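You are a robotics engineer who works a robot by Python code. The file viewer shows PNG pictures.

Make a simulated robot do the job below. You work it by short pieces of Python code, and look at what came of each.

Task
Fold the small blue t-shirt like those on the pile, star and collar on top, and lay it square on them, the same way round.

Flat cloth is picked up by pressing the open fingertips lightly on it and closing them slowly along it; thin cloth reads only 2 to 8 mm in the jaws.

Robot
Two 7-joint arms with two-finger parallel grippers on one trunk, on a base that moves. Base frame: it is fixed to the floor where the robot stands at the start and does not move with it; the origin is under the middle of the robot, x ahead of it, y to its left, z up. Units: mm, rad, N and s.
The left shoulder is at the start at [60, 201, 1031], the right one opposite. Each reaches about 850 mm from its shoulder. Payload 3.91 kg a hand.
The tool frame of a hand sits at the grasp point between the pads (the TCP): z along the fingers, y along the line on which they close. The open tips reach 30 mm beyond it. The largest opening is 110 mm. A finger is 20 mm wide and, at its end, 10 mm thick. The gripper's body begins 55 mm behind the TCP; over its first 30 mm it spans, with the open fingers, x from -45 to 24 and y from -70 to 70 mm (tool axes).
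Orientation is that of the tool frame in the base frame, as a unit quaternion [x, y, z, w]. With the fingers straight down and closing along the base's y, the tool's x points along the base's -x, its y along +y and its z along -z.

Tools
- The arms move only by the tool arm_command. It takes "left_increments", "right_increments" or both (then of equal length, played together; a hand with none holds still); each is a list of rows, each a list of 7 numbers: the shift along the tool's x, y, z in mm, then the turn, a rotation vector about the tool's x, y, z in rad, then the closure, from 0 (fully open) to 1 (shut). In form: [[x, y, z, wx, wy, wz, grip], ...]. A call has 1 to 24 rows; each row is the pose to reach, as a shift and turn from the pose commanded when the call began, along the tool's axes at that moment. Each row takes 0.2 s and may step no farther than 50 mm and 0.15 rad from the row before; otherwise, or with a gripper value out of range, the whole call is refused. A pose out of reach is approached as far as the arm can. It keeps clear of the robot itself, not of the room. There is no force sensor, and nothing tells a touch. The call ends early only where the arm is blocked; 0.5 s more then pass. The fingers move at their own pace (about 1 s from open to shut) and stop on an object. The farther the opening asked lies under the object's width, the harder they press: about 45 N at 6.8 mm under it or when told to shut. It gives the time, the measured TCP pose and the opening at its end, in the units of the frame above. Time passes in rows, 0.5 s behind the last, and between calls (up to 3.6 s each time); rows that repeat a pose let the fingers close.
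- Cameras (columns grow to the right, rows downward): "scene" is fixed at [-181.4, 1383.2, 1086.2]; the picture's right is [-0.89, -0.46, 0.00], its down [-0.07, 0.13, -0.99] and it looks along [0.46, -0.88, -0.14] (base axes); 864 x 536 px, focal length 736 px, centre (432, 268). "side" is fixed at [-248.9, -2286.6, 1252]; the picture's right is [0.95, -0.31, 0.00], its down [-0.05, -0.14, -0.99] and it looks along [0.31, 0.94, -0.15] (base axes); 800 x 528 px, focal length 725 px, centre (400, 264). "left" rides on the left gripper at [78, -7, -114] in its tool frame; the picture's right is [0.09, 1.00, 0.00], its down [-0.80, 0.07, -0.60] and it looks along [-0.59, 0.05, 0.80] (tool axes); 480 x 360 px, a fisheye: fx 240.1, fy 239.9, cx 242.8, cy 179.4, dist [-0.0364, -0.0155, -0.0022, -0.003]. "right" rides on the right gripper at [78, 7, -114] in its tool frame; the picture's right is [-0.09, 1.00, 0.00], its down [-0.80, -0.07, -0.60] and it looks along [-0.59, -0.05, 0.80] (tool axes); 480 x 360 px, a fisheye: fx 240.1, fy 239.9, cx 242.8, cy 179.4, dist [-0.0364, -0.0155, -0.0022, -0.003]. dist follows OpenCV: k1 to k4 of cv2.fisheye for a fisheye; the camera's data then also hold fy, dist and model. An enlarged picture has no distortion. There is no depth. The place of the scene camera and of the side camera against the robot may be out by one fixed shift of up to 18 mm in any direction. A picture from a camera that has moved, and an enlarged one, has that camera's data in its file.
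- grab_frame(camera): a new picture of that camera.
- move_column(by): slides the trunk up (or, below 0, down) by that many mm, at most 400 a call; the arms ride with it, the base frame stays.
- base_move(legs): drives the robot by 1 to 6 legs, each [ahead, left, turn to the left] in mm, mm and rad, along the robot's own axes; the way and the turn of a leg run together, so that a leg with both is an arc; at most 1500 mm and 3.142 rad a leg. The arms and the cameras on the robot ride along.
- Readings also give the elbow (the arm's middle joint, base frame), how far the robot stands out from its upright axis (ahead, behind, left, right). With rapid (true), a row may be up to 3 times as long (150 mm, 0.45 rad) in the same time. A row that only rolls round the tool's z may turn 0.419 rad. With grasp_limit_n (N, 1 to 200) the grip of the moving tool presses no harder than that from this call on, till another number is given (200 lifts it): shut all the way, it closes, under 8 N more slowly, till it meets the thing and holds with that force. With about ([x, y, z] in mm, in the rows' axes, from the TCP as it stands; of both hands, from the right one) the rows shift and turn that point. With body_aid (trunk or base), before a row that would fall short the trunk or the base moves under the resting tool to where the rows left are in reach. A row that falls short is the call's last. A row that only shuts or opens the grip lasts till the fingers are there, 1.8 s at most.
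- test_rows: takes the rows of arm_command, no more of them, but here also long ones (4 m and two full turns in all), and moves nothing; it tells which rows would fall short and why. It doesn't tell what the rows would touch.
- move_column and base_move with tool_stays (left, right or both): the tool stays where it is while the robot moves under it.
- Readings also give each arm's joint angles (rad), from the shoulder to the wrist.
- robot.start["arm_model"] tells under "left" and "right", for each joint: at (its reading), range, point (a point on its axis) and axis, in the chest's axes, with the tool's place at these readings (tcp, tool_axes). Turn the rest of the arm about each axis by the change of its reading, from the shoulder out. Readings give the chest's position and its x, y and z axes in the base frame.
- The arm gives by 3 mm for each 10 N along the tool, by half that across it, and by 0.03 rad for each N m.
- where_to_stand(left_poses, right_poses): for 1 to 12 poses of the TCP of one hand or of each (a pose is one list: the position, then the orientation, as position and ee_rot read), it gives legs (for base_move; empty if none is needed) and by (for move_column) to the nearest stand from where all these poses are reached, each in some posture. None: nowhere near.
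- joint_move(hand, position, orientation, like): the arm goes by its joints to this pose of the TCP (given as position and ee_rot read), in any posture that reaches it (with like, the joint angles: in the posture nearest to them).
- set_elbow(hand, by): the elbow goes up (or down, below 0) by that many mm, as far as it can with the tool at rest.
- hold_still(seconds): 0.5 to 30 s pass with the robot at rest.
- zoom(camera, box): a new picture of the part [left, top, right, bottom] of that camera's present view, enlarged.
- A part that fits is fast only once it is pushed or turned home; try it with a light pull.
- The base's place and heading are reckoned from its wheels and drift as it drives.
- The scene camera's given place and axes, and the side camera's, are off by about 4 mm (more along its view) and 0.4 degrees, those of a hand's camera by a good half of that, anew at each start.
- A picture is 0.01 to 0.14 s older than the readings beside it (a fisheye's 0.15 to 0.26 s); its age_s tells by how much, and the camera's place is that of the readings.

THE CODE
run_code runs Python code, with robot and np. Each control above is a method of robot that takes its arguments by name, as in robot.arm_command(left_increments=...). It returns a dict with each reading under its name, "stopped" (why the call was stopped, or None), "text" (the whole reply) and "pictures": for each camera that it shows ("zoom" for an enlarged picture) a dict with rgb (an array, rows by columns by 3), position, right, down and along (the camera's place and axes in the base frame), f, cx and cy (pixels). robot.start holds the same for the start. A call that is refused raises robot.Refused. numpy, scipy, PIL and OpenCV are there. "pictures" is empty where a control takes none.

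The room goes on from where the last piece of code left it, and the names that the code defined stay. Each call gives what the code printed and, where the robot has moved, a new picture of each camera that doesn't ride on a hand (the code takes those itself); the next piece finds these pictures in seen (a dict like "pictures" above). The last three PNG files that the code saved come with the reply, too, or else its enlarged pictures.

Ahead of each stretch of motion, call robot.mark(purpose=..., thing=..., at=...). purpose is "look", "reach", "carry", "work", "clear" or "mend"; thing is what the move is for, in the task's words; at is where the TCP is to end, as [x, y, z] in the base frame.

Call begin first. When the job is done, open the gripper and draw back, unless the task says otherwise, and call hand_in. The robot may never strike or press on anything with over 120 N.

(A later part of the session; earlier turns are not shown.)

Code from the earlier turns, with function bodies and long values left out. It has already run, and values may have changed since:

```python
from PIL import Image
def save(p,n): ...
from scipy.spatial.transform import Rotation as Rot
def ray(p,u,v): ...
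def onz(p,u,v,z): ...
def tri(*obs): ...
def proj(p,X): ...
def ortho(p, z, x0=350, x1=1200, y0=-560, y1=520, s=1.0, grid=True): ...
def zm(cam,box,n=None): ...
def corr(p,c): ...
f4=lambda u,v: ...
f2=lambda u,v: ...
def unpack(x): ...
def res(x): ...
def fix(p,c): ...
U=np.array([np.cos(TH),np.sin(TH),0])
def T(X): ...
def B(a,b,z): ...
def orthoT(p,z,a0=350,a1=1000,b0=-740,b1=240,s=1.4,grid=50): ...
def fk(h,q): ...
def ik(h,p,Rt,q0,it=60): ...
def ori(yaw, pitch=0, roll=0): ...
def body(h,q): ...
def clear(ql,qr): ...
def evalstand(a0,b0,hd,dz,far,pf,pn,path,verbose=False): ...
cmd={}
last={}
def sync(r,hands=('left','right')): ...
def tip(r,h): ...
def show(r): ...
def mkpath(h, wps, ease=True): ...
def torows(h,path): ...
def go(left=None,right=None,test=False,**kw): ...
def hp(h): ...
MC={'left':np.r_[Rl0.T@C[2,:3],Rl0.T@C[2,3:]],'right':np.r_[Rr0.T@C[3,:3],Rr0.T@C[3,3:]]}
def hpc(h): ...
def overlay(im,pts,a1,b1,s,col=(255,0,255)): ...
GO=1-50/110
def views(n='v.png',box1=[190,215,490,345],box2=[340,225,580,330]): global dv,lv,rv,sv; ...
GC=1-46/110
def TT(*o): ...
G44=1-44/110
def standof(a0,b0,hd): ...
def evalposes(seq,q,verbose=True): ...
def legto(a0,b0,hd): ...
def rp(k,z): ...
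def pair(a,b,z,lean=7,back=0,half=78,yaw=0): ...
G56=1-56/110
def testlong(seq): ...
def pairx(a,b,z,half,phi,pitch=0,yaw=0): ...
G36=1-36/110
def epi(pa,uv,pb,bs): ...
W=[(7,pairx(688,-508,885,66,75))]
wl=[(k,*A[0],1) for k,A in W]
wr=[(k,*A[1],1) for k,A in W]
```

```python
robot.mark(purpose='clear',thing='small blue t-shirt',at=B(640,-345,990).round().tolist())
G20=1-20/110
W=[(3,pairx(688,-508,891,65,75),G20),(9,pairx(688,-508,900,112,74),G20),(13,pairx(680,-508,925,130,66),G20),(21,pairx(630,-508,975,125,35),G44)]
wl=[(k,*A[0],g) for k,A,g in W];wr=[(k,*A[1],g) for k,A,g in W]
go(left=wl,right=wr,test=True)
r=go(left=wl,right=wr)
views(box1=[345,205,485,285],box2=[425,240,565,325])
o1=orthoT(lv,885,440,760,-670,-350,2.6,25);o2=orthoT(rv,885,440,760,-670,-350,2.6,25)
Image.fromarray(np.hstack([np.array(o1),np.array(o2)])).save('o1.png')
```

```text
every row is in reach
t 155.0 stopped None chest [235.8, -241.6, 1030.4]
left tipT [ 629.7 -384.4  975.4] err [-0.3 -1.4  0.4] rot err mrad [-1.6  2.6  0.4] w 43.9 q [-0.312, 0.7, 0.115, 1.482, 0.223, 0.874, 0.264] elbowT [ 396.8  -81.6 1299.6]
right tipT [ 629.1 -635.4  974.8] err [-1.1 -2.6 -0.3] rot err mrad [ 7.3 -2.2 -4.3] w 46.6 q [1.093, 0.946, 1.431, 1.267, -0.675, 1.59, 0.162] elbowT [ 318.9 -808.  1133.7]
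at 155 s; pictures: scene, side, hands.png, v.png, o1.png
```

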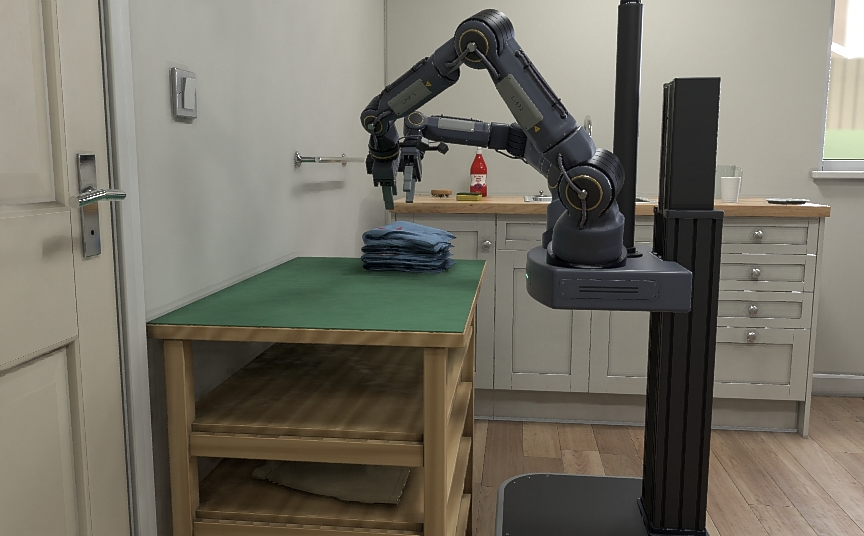

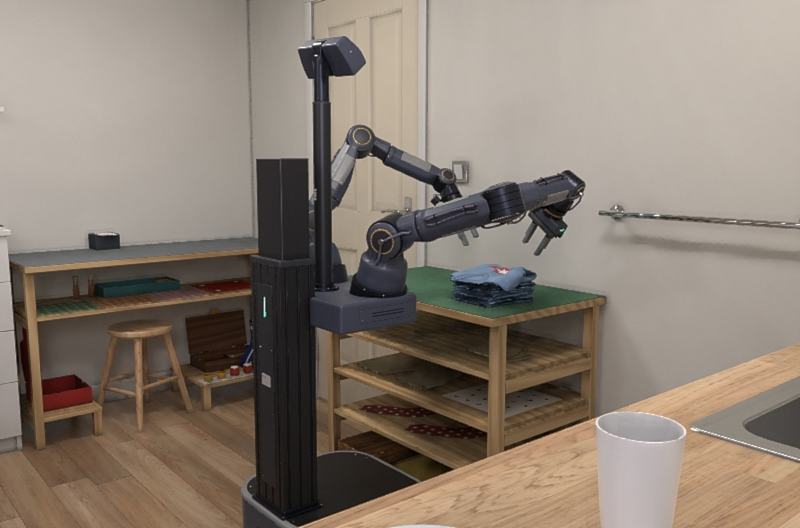

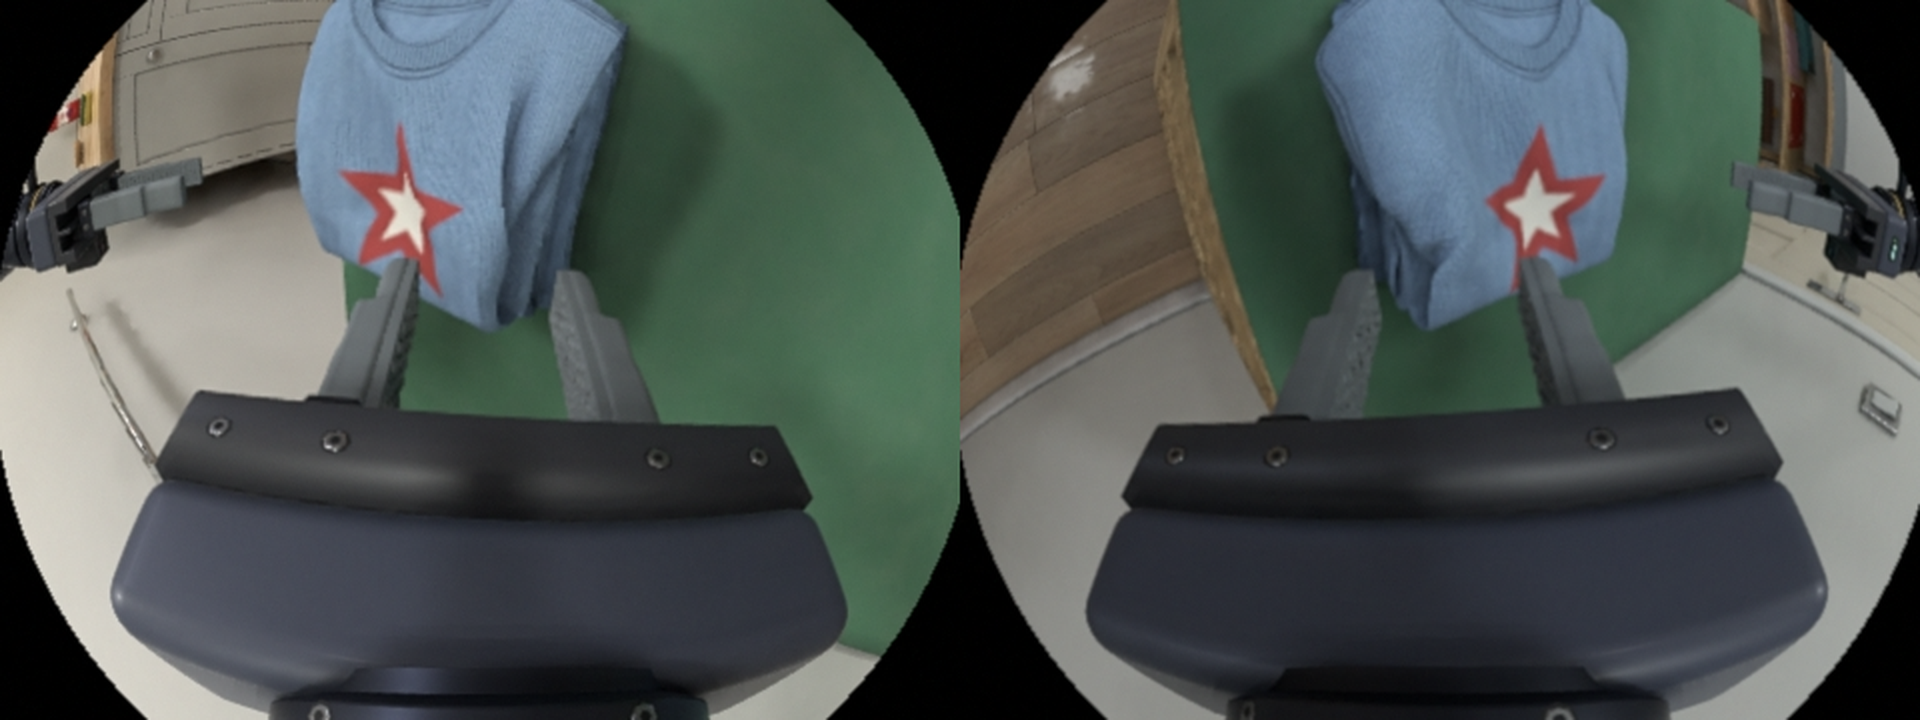

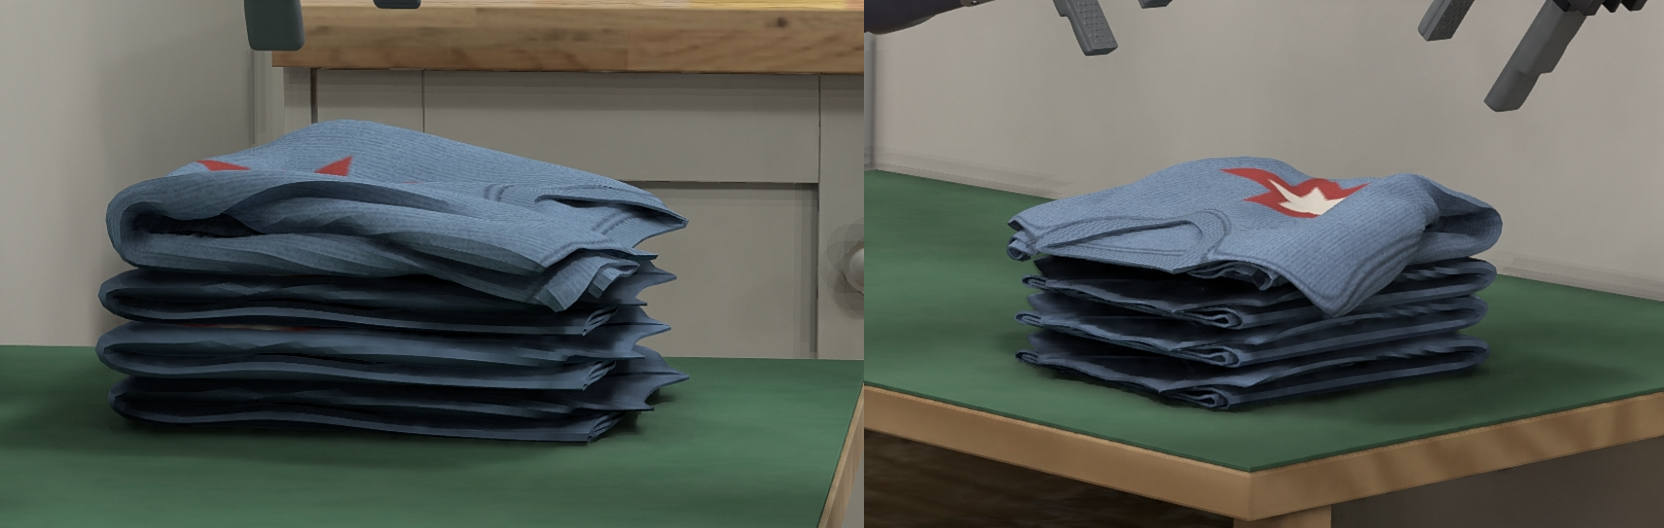

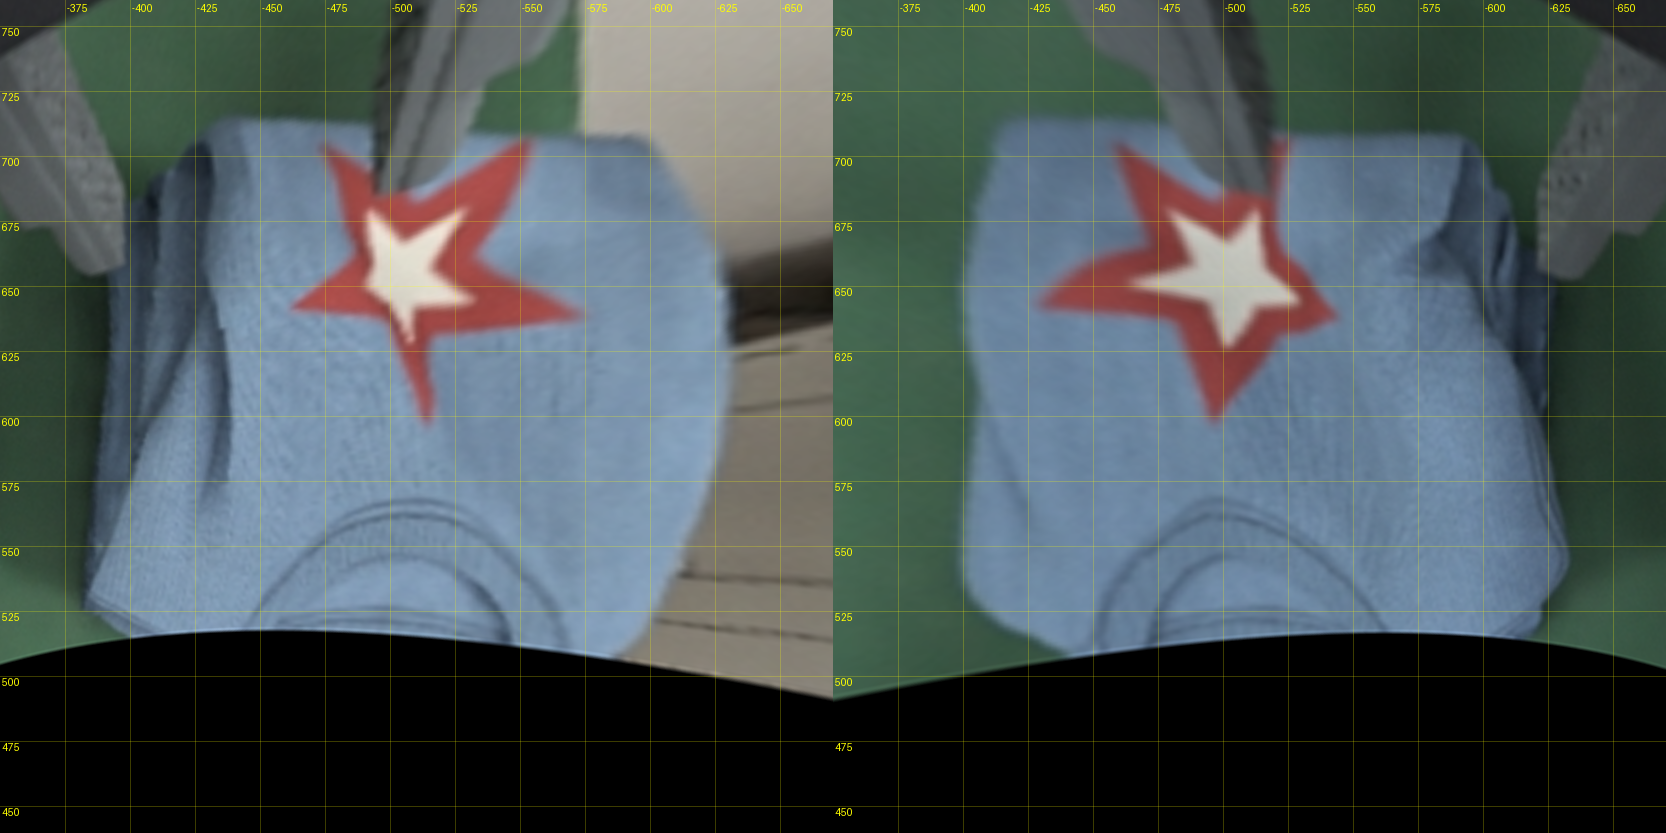

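```python
e1=zm('scene',[395,210,475,270],'e1.png');e2=zm('side',[470,255,545,305],'e2.png')
print('collar L',TT((sv,657,256),(dv,1024-864,253)))
print('collar R',TT((sv,688,222),(dv,1171-864,273)))
print('R shoulder corner',TT((rv,(1317-960)/2,62/2),(dv,1333-864,317)))
print('L shoulder corner',TT((lv,628/2,27/2),(sv,543,268)),TT((dv,1008-864,225),(sv,543,268)))
print('hem L corner',TT((dv,1012-864,255),(sv,562,310)))
for n,a,b in[('apex',(401,122),(1541,124)),('R tip',(340,172),(1485,203)),('L tip',(464,210),(1607,176)),('LL',(442,297),(1578,263)),('collar bottom',(408,78),(1533,82))]:
    print(n,TT((lv,a[0]/2,a[1]/2),(rv,(b[0]-960)/2,b[1]/2)))
print('hump R',TT((sv,345,120),(dv,1410-864,174)),'hump L',TT((sv,290,171),(dv,1235-864,157)))
Image.fromarray(np.hstack([lv['rgb'][0:190,130:340],rv['rgb'][0:190,150:360]])).resize((1680,760),Image.BICUBIC).save('l.png')
```

```text
collar L (array([ 486.5, -442.7,  869.3]), [2.3, 2.3])
collar R (array([ 483.7, -555.5,  872.4]), [1.1, 1.1])
R shoulder corner (array([ 542.8, -617. ,  849.4]), [1.5, 1.5])
L shoulder corner (array([ 525.9, -385.4,  872.6]), [0.6, 0.6]) (array([ 526.6, -387.2,  871.9]), [0.4, 0.4])
hem L corner (array([ 520.5, -396.6,  855.6]), [0.8, 0.8])
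apex (array([ 595.2, -504.2,  893.8]), [0.5, 0.5])
R tip (array([ 633.8, -554.8,  899.1]), [0.5, 0.5])
L tip (array([ 636. , -448.2,  901.7]), [0.6, 0.6])
LL (array([ 700.5, -466.8,  892.9]), [1.1, 1.1])
collar bottom (array([ 568.3, -504.8,  889.4]), [0.9, 0.9])
hump R (array([ 635.2, -585.1,  912.6]), [0.2, 0.2]) hump L (array([ 637.7, -453.9,  904.8]), [2.6, 2.6])
at 155 s; pictures: e1.png, e2.png, l.png
```

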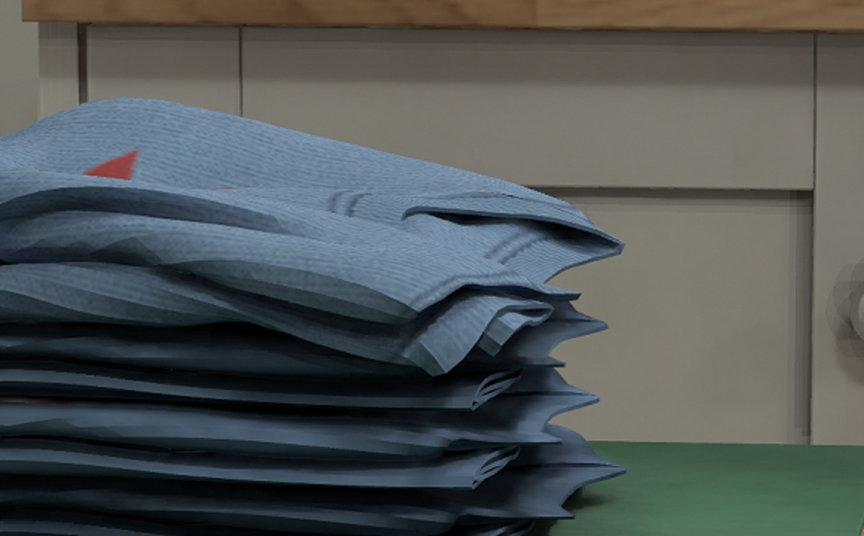

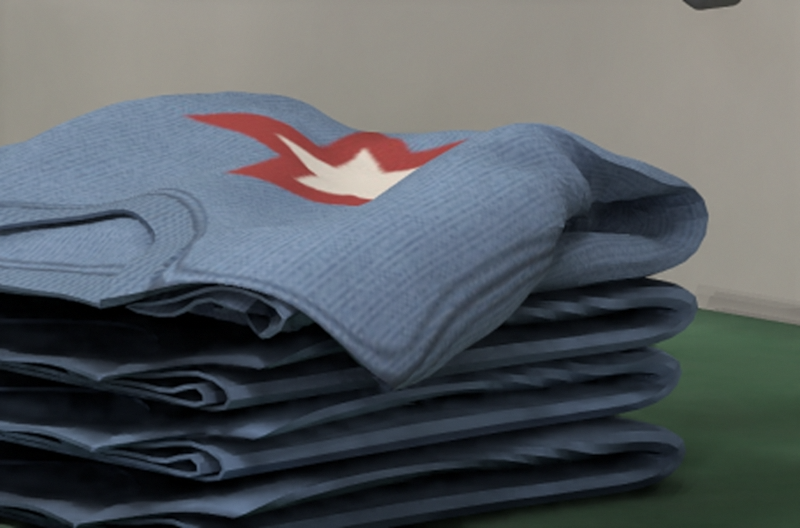

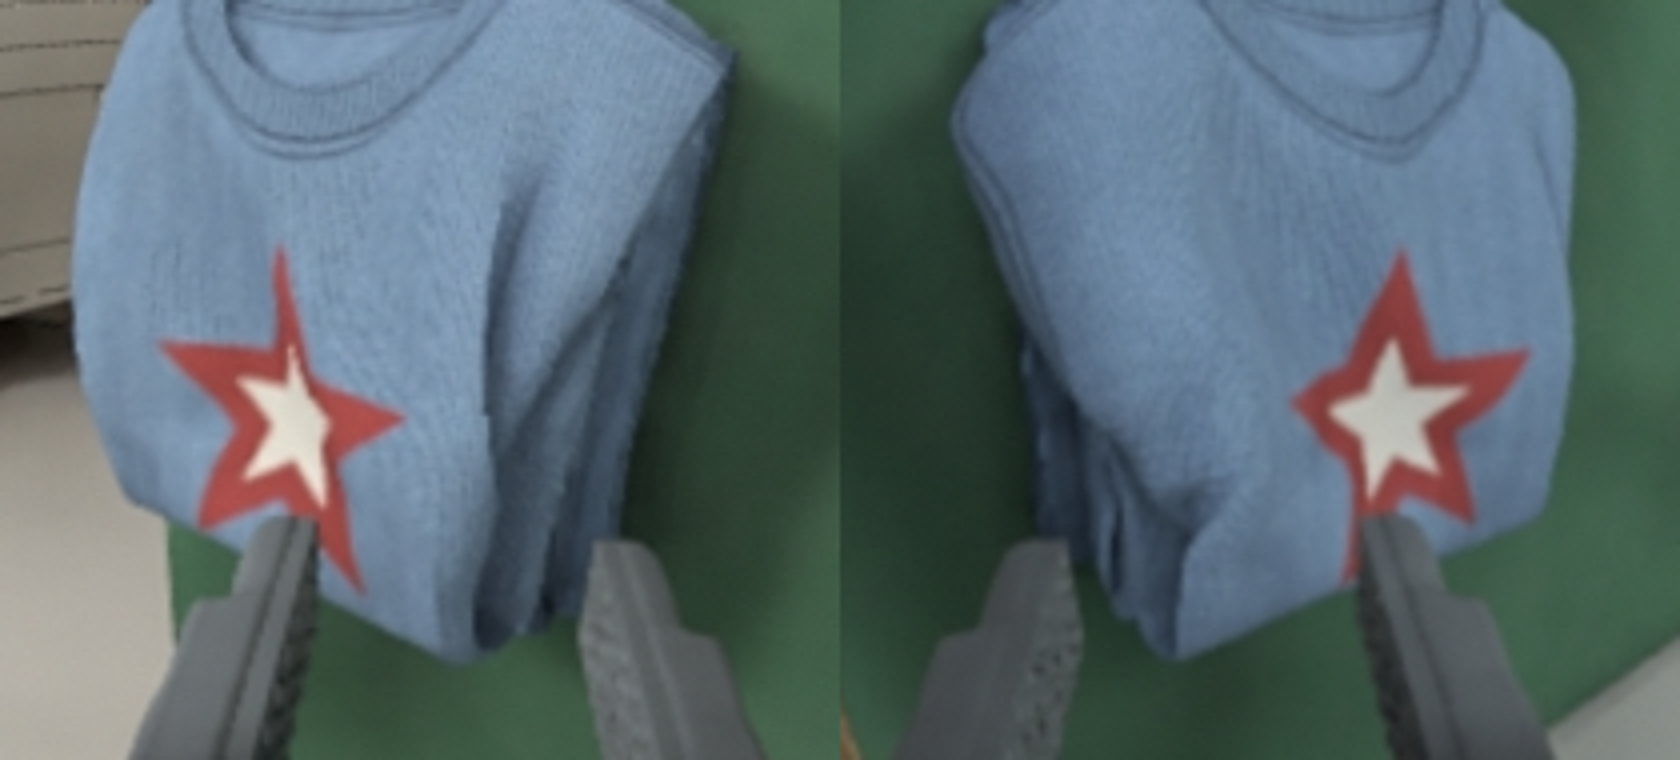

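```python
views(box1=[345,205,485,285], box2=[425,240,565,325])
print(cmd)
```

```text
{'left': (array([ 719.6, -113.2,  999.6]), array([[-0.9, -0.3,  0.2],
       [-0.4,  0.8, -0.5],
       [ 0. , -0.6, -0.8]]), 0.6), 'right': (array([ 822.5, -378.4,  999.6]), array([[-0.9, -0.3, -0.2],
       [-0.4,  0.8,  0.5],
       [-0. ,  0.6, -0.8]]), 0.6)}
at 155 s; pictures: hands.png, v.png
```

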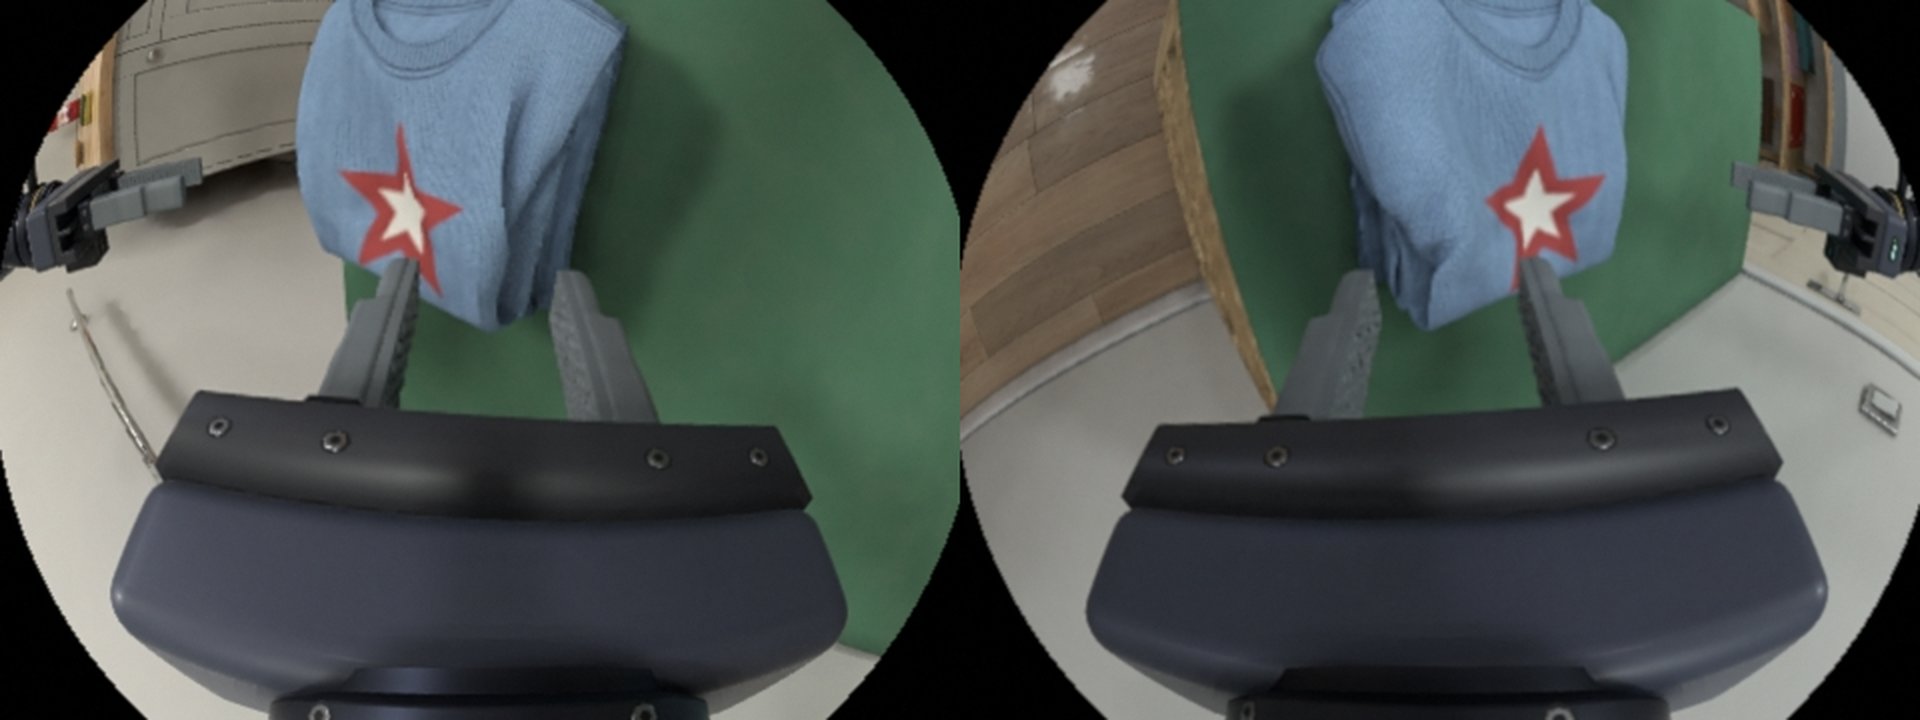

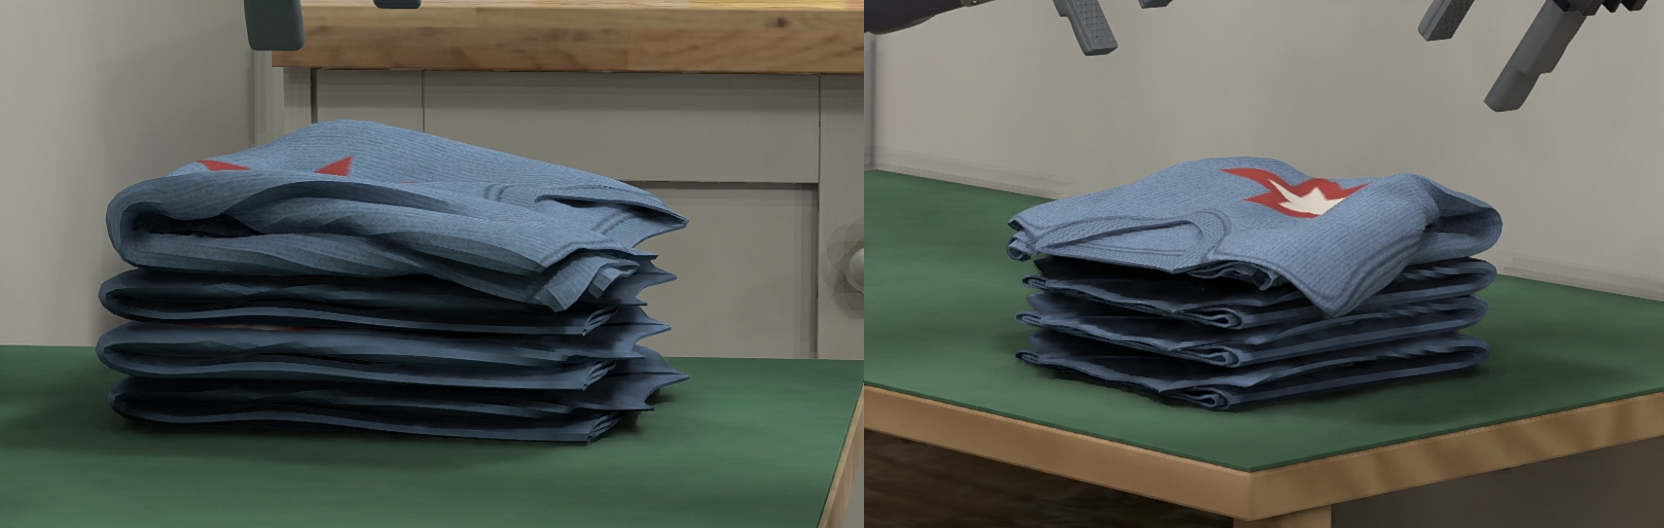

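```python
zl=zm('left',[130,0,340,175]); zr=zm('right',[150,0,360,175])
print(zl['rgb'].shape)
Image.fromarray(np.hstack([zl['rgb'],zr['rgb']])).save('hz.png')
s2=fix(zm('scene',[355,215,465,280]),'scene');d2=fix(zm('side',[440,255,545,315]),'side')
print(s2['rgb'].shape,d2['rgb'].shape)
Image.fromarray(s2['rgb']).resize((1500,int(1500*s2['rgb'].shape[0]/s2['rgb'].shape[1])),Image.LANCZOS).save('s2.png')
Image.fromarray(d2['rgb']).resize((1500,int(1500*d2['rgb'].shape[0]/d2['rgb'].shape[1])),Image.LANCZOS).save('d2.png')
```

```text
(480, 480, 3)
(536, 864, 3) (528, 800, 3)
at 155 s; pictures: hz.png, s2.png, d2.png
```

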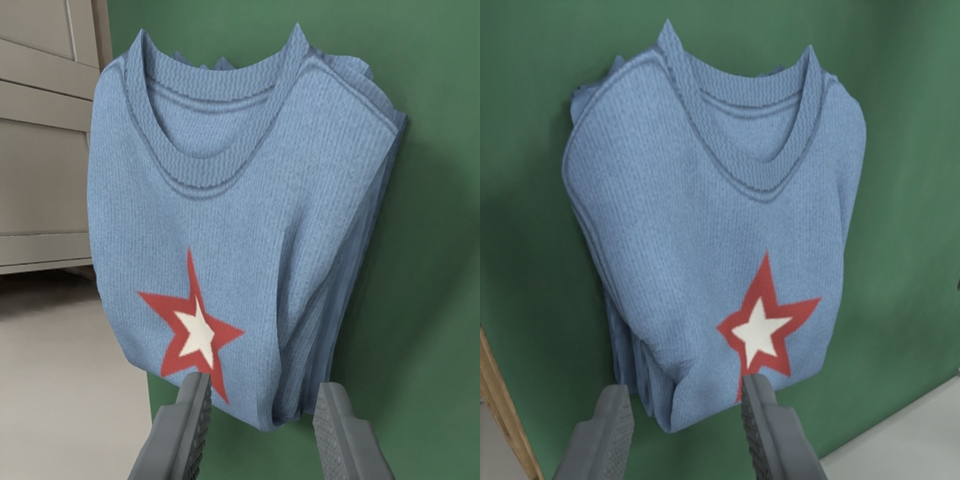

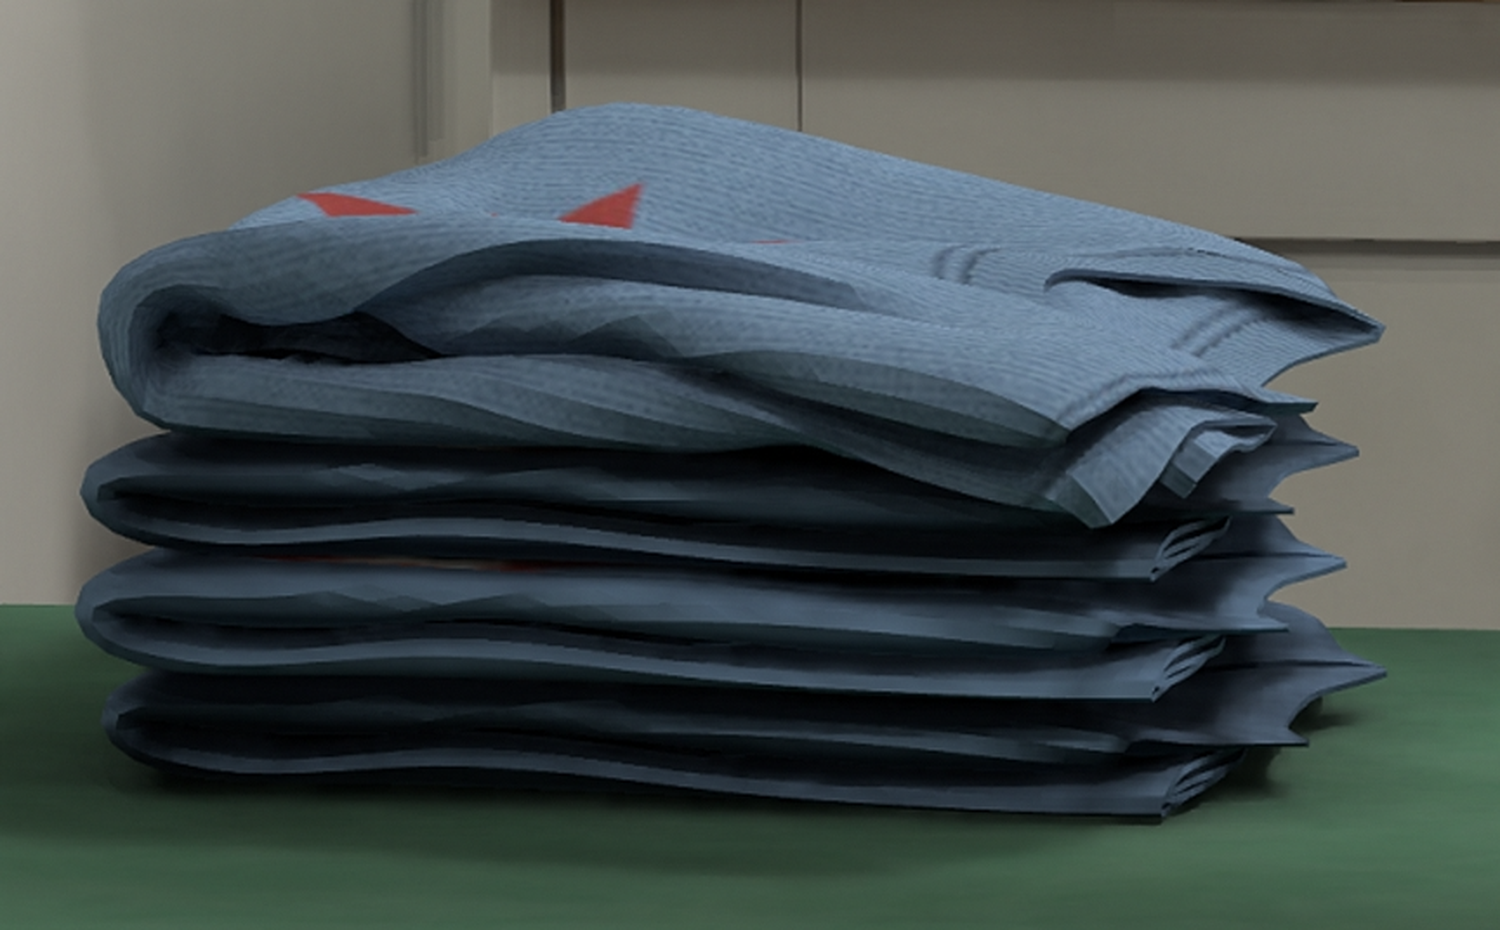

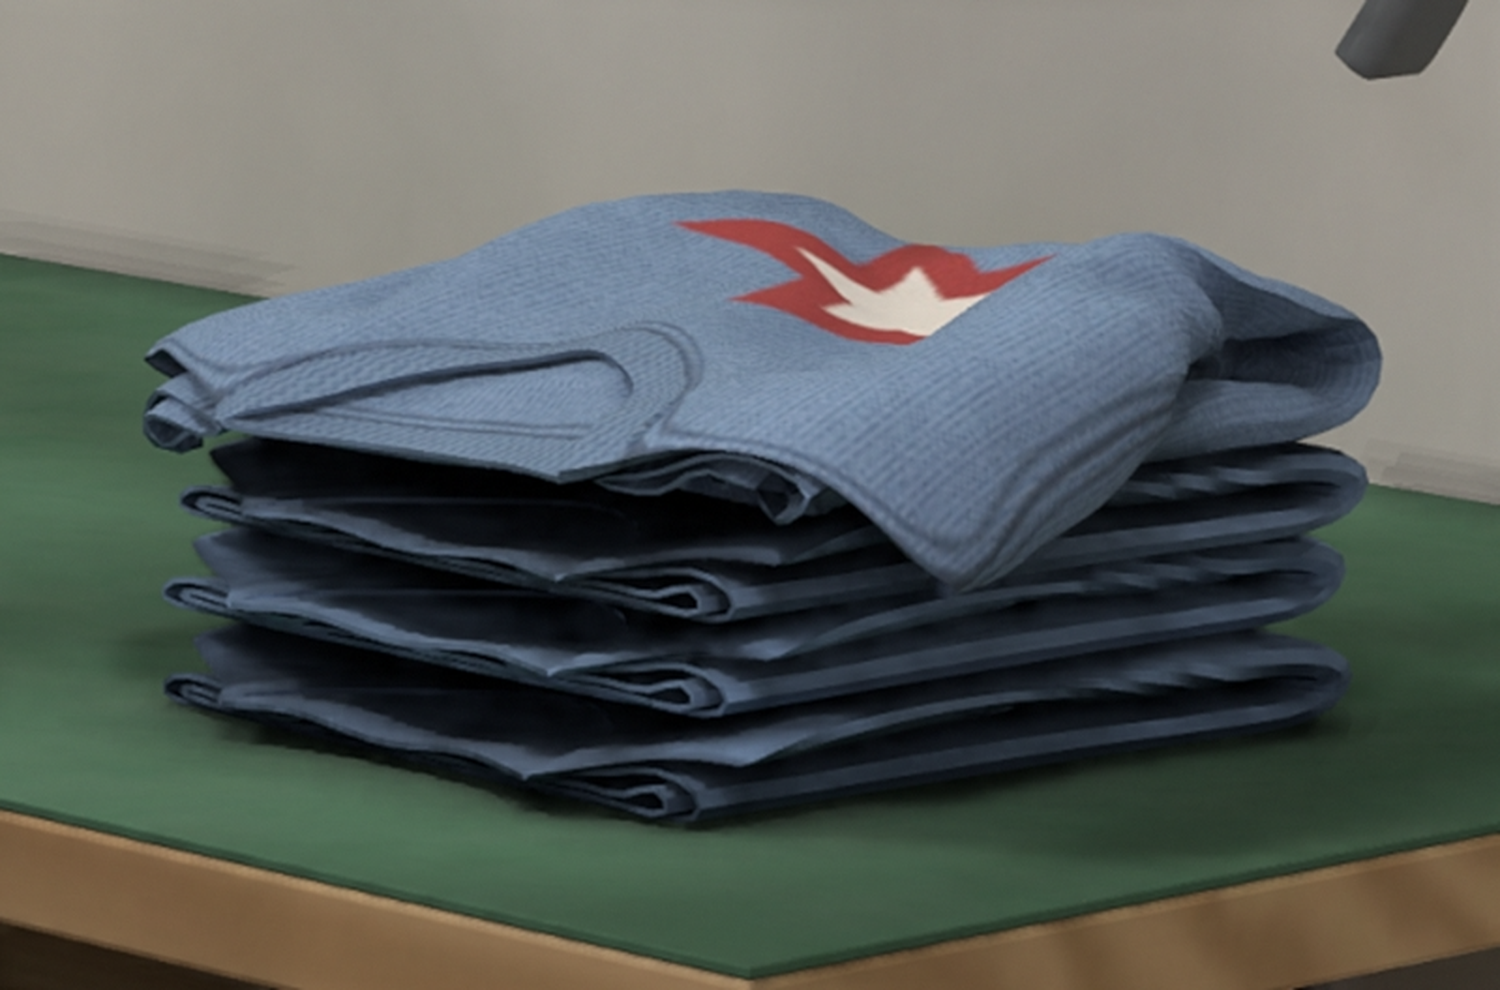

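```python
print(G20,G36,G44,G56,GO,GC)
import glob
print(sorted(glob.glob('*.png')))
zr2=zm('right',[165,10,255,170]); zl2=zm('left',[240,0,330,170])
Image.fromarray(np.hstack([zl2['rgb'],zr2['rgb']])).resize((1920,960),Image.LANCZOS).save('hz.png')
```

```text
0.8181818181818181 0.6727272727272727 0.6 0.49090909090909096 0.5454545454545454 0.5818181818181818
['a1.png', 'a2.png', 'a3.png', 'b1.png', 'b2.png', 'c1.png', 'c2.png', 'd2.png', 'e1.png', 'e2.png', 'e3.png', 'hands.png', 'hz.png', 'l.png', 'l0.png', 'o1.png', 'o2.png', 'o3.png', 's2.png', 'v.png', 'z1.png', 'z2.png', 'z3.png', 'z4.png', 'z5.png']
at 155 s; pictures: hz.png
```

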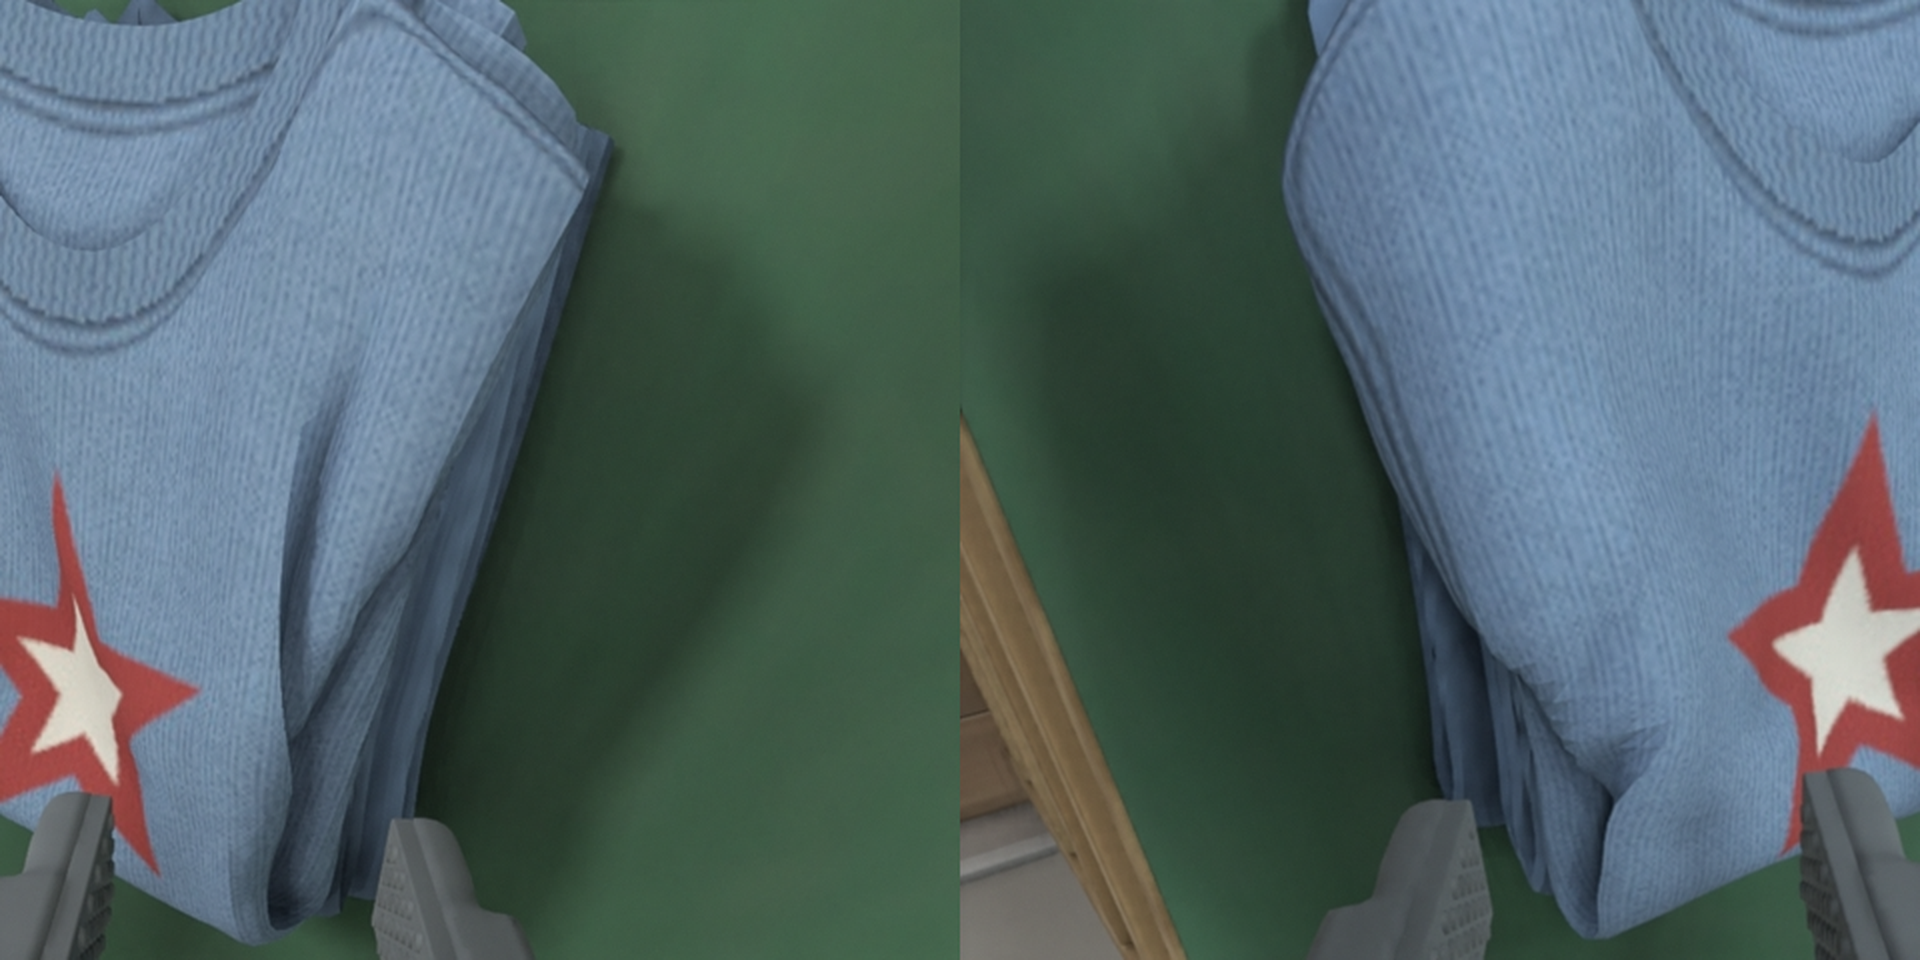

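```python
def hz(h,box):
    R=Rot.from_quat(last['r'][h+'_ee_rot']).as_matrix();return corr(zm(h,box),np.r_[R@MC[h][:3],R@MC[h][3:]])
zr2=hz('right',[165,10,255,170]); zl2=hz('left',[240,0,330,170])
k=800/1500
print('C',TT((zr2,(1288-960)/2,205/2),(d2,955*k,595*k)))
print('neck R',TT((zr,657-480,47),(d2,650*k,438*k)))
k2=864/1500
print('L corner',TT((zl2,586/2,186/2),(s2,1066*k2,440*k2)))
print('hem L',TT((zl2,611/2,140/2),(s2,1100*k2,525*k2)))
for (u,v) in [(955,595),(1030,560),(1100,510),(1150,450),(1185,385)]:
    o,d=ray(d2,u*k,v*k)
    print((u,v),[T(o+d*((bb-T(o)[1])/T(d)[1])).round() for bb in(-615,-605,-595)])
print('side cam',T(d2['position']),'scene cam',T(s2['position']))
show(last['r'])
p=go(right=[(6,[580,-668,915],(8,0,52),G44),(12,[552,-635,852],(12,0,65),G44),(16,[556,-600,846],(12,0,65),G44),(20,[548,-590,880],(0,0,65),1),(24,[545,-545,885],(-15,0,65),1)],test=True)
```

```text
C (array([ 543.8, -616.2,  848.2]), [2.2, 2.2])
neck R (array([ 498. , -568.8,  880.9]), [0.1, 0.1])
L corner (array([ 528.6, -389.4,  870.1]), [2.1, 2.1])
hem L (array([ 521.5, -391.8,  855.1]), [0.8, 0.8])
(955, 595) [array([ 542., -615.,  849.]), array([ 553., -605.,  846.]), array([ 564., -595.,  844.])]
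(1030, 560) [array([ 565., -615.,  854.]), array([ 576., -605.,  851.]), array([ 588., -595.,  848.])]
(1100, 510) [array([ 587., -615.,  862.]), array([ 598., -605.,  859.]), array([ 610., -595.,  857.])]
(1150, 450) [array([ 602., -615.,  873.]), array([ 614., -605.,  871.]), array([ 625., -595.,  868.])]
(1185, 385) [array([ 613., -615.,  886.]), array([ 624., -605.,  884.]), array([ 636., -595.,  881.])]
side cam [-1059.2 -2045.6  1236.6] scene cam [ 331.1 1351.8 1072.3]
t 155.0 stopped None chest [235.8, -241.6, 1030.4]
left tipT [ 629.7 -384.4  975.4] err [-0.3 -1.4  0.4] rot err mrad [-1.6  2.6  0.4] w 43.9 q [-0.312, 0.7, 0.115, 1.482, 0.223, 0.874, 0.264] elbowT [ 396.8  -81.6 1299.6]
right tipT [ 629.1 -635.4  974.8] err [-1.1 -2.6 -0.3] rot err mrad [ 7.3 -2.2 -4.3] w 46.6 q [1.093, 0.946, 1.431, 1.267, -0.675, 1.59, 0.162] elbowT [ 318.9 -808.  1133.7]
every row is in reach
at 155 s; pictures: scene, side, 282_zoom.png, 283_zoom.png
```

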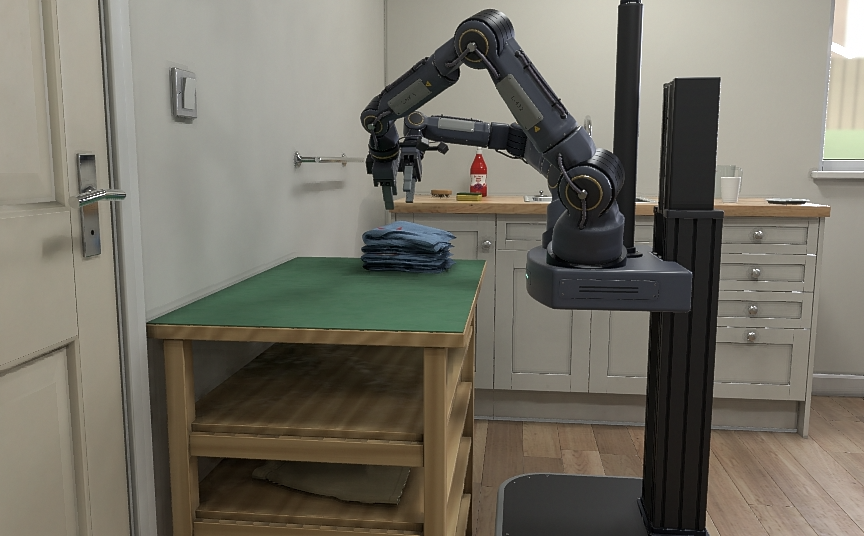

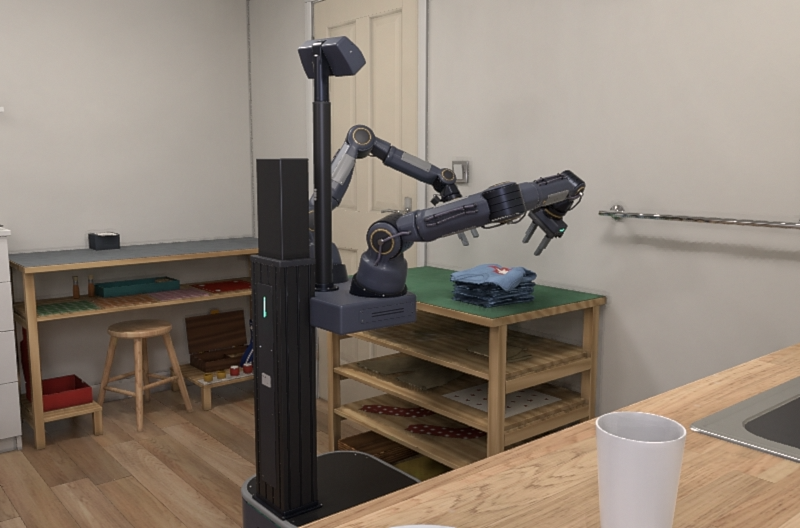

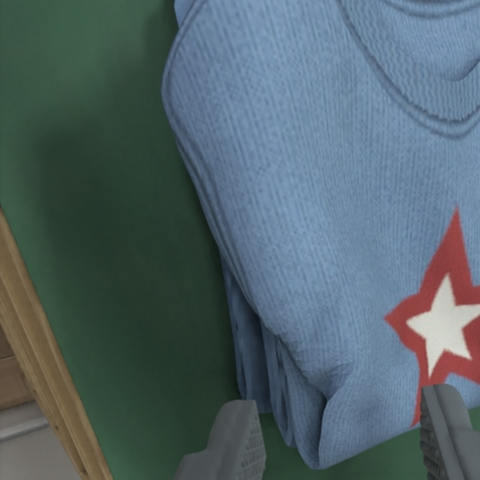

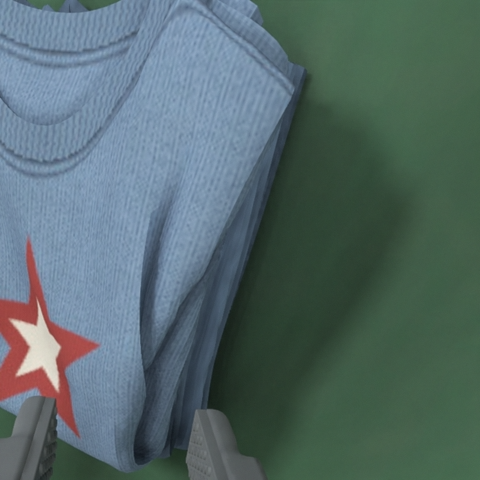

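```python
robot.mark(purpose='reach',thing='small blue t-shirt',at=(B(550,-636,862)-ori(10,0,65)[:,2]*30).round().tolist())
r=go(right=[(5,[585,-655,925],(5,0,50),G44),(11,[550,-636,862],(10,0,65),G44)])
views(box1=[345,205,485,285], box2=[435,245,575,330])
zr=hz('right',[150,20,330,200]);Image.fromarray(zr['rgb']).resize((960,960),Image.LANCZOS).save('hz.png')
```

```text
t 157.7 stopped None chest [235.7, -240.7, 1032.1]
left tipT [ 629.6 -384.6  975.8] err [-0.3 -1.6  0.8] rot err mrad [-1.6  2.6  0.4] w 43.9 q [-0.326, 0.7, 0.094, 1.482, 0.243, 0.874, 0.248] elbowT [ 395.6  -84.7 1302. ]
right tipT [ 547.3 -637.   861.8] err [-2.8 -1.  -0.2] rot err mrad [ 1.6 -1.3 -2.8] w 43.6 q [1.323, 1.339, 1.407, 1.29, -0.541, 1.705, -0.185] elbowT [ 272.8 -836.8  994.6]
at 158 s; pictures: scene, side, hands.png, v.png, hz.png
```

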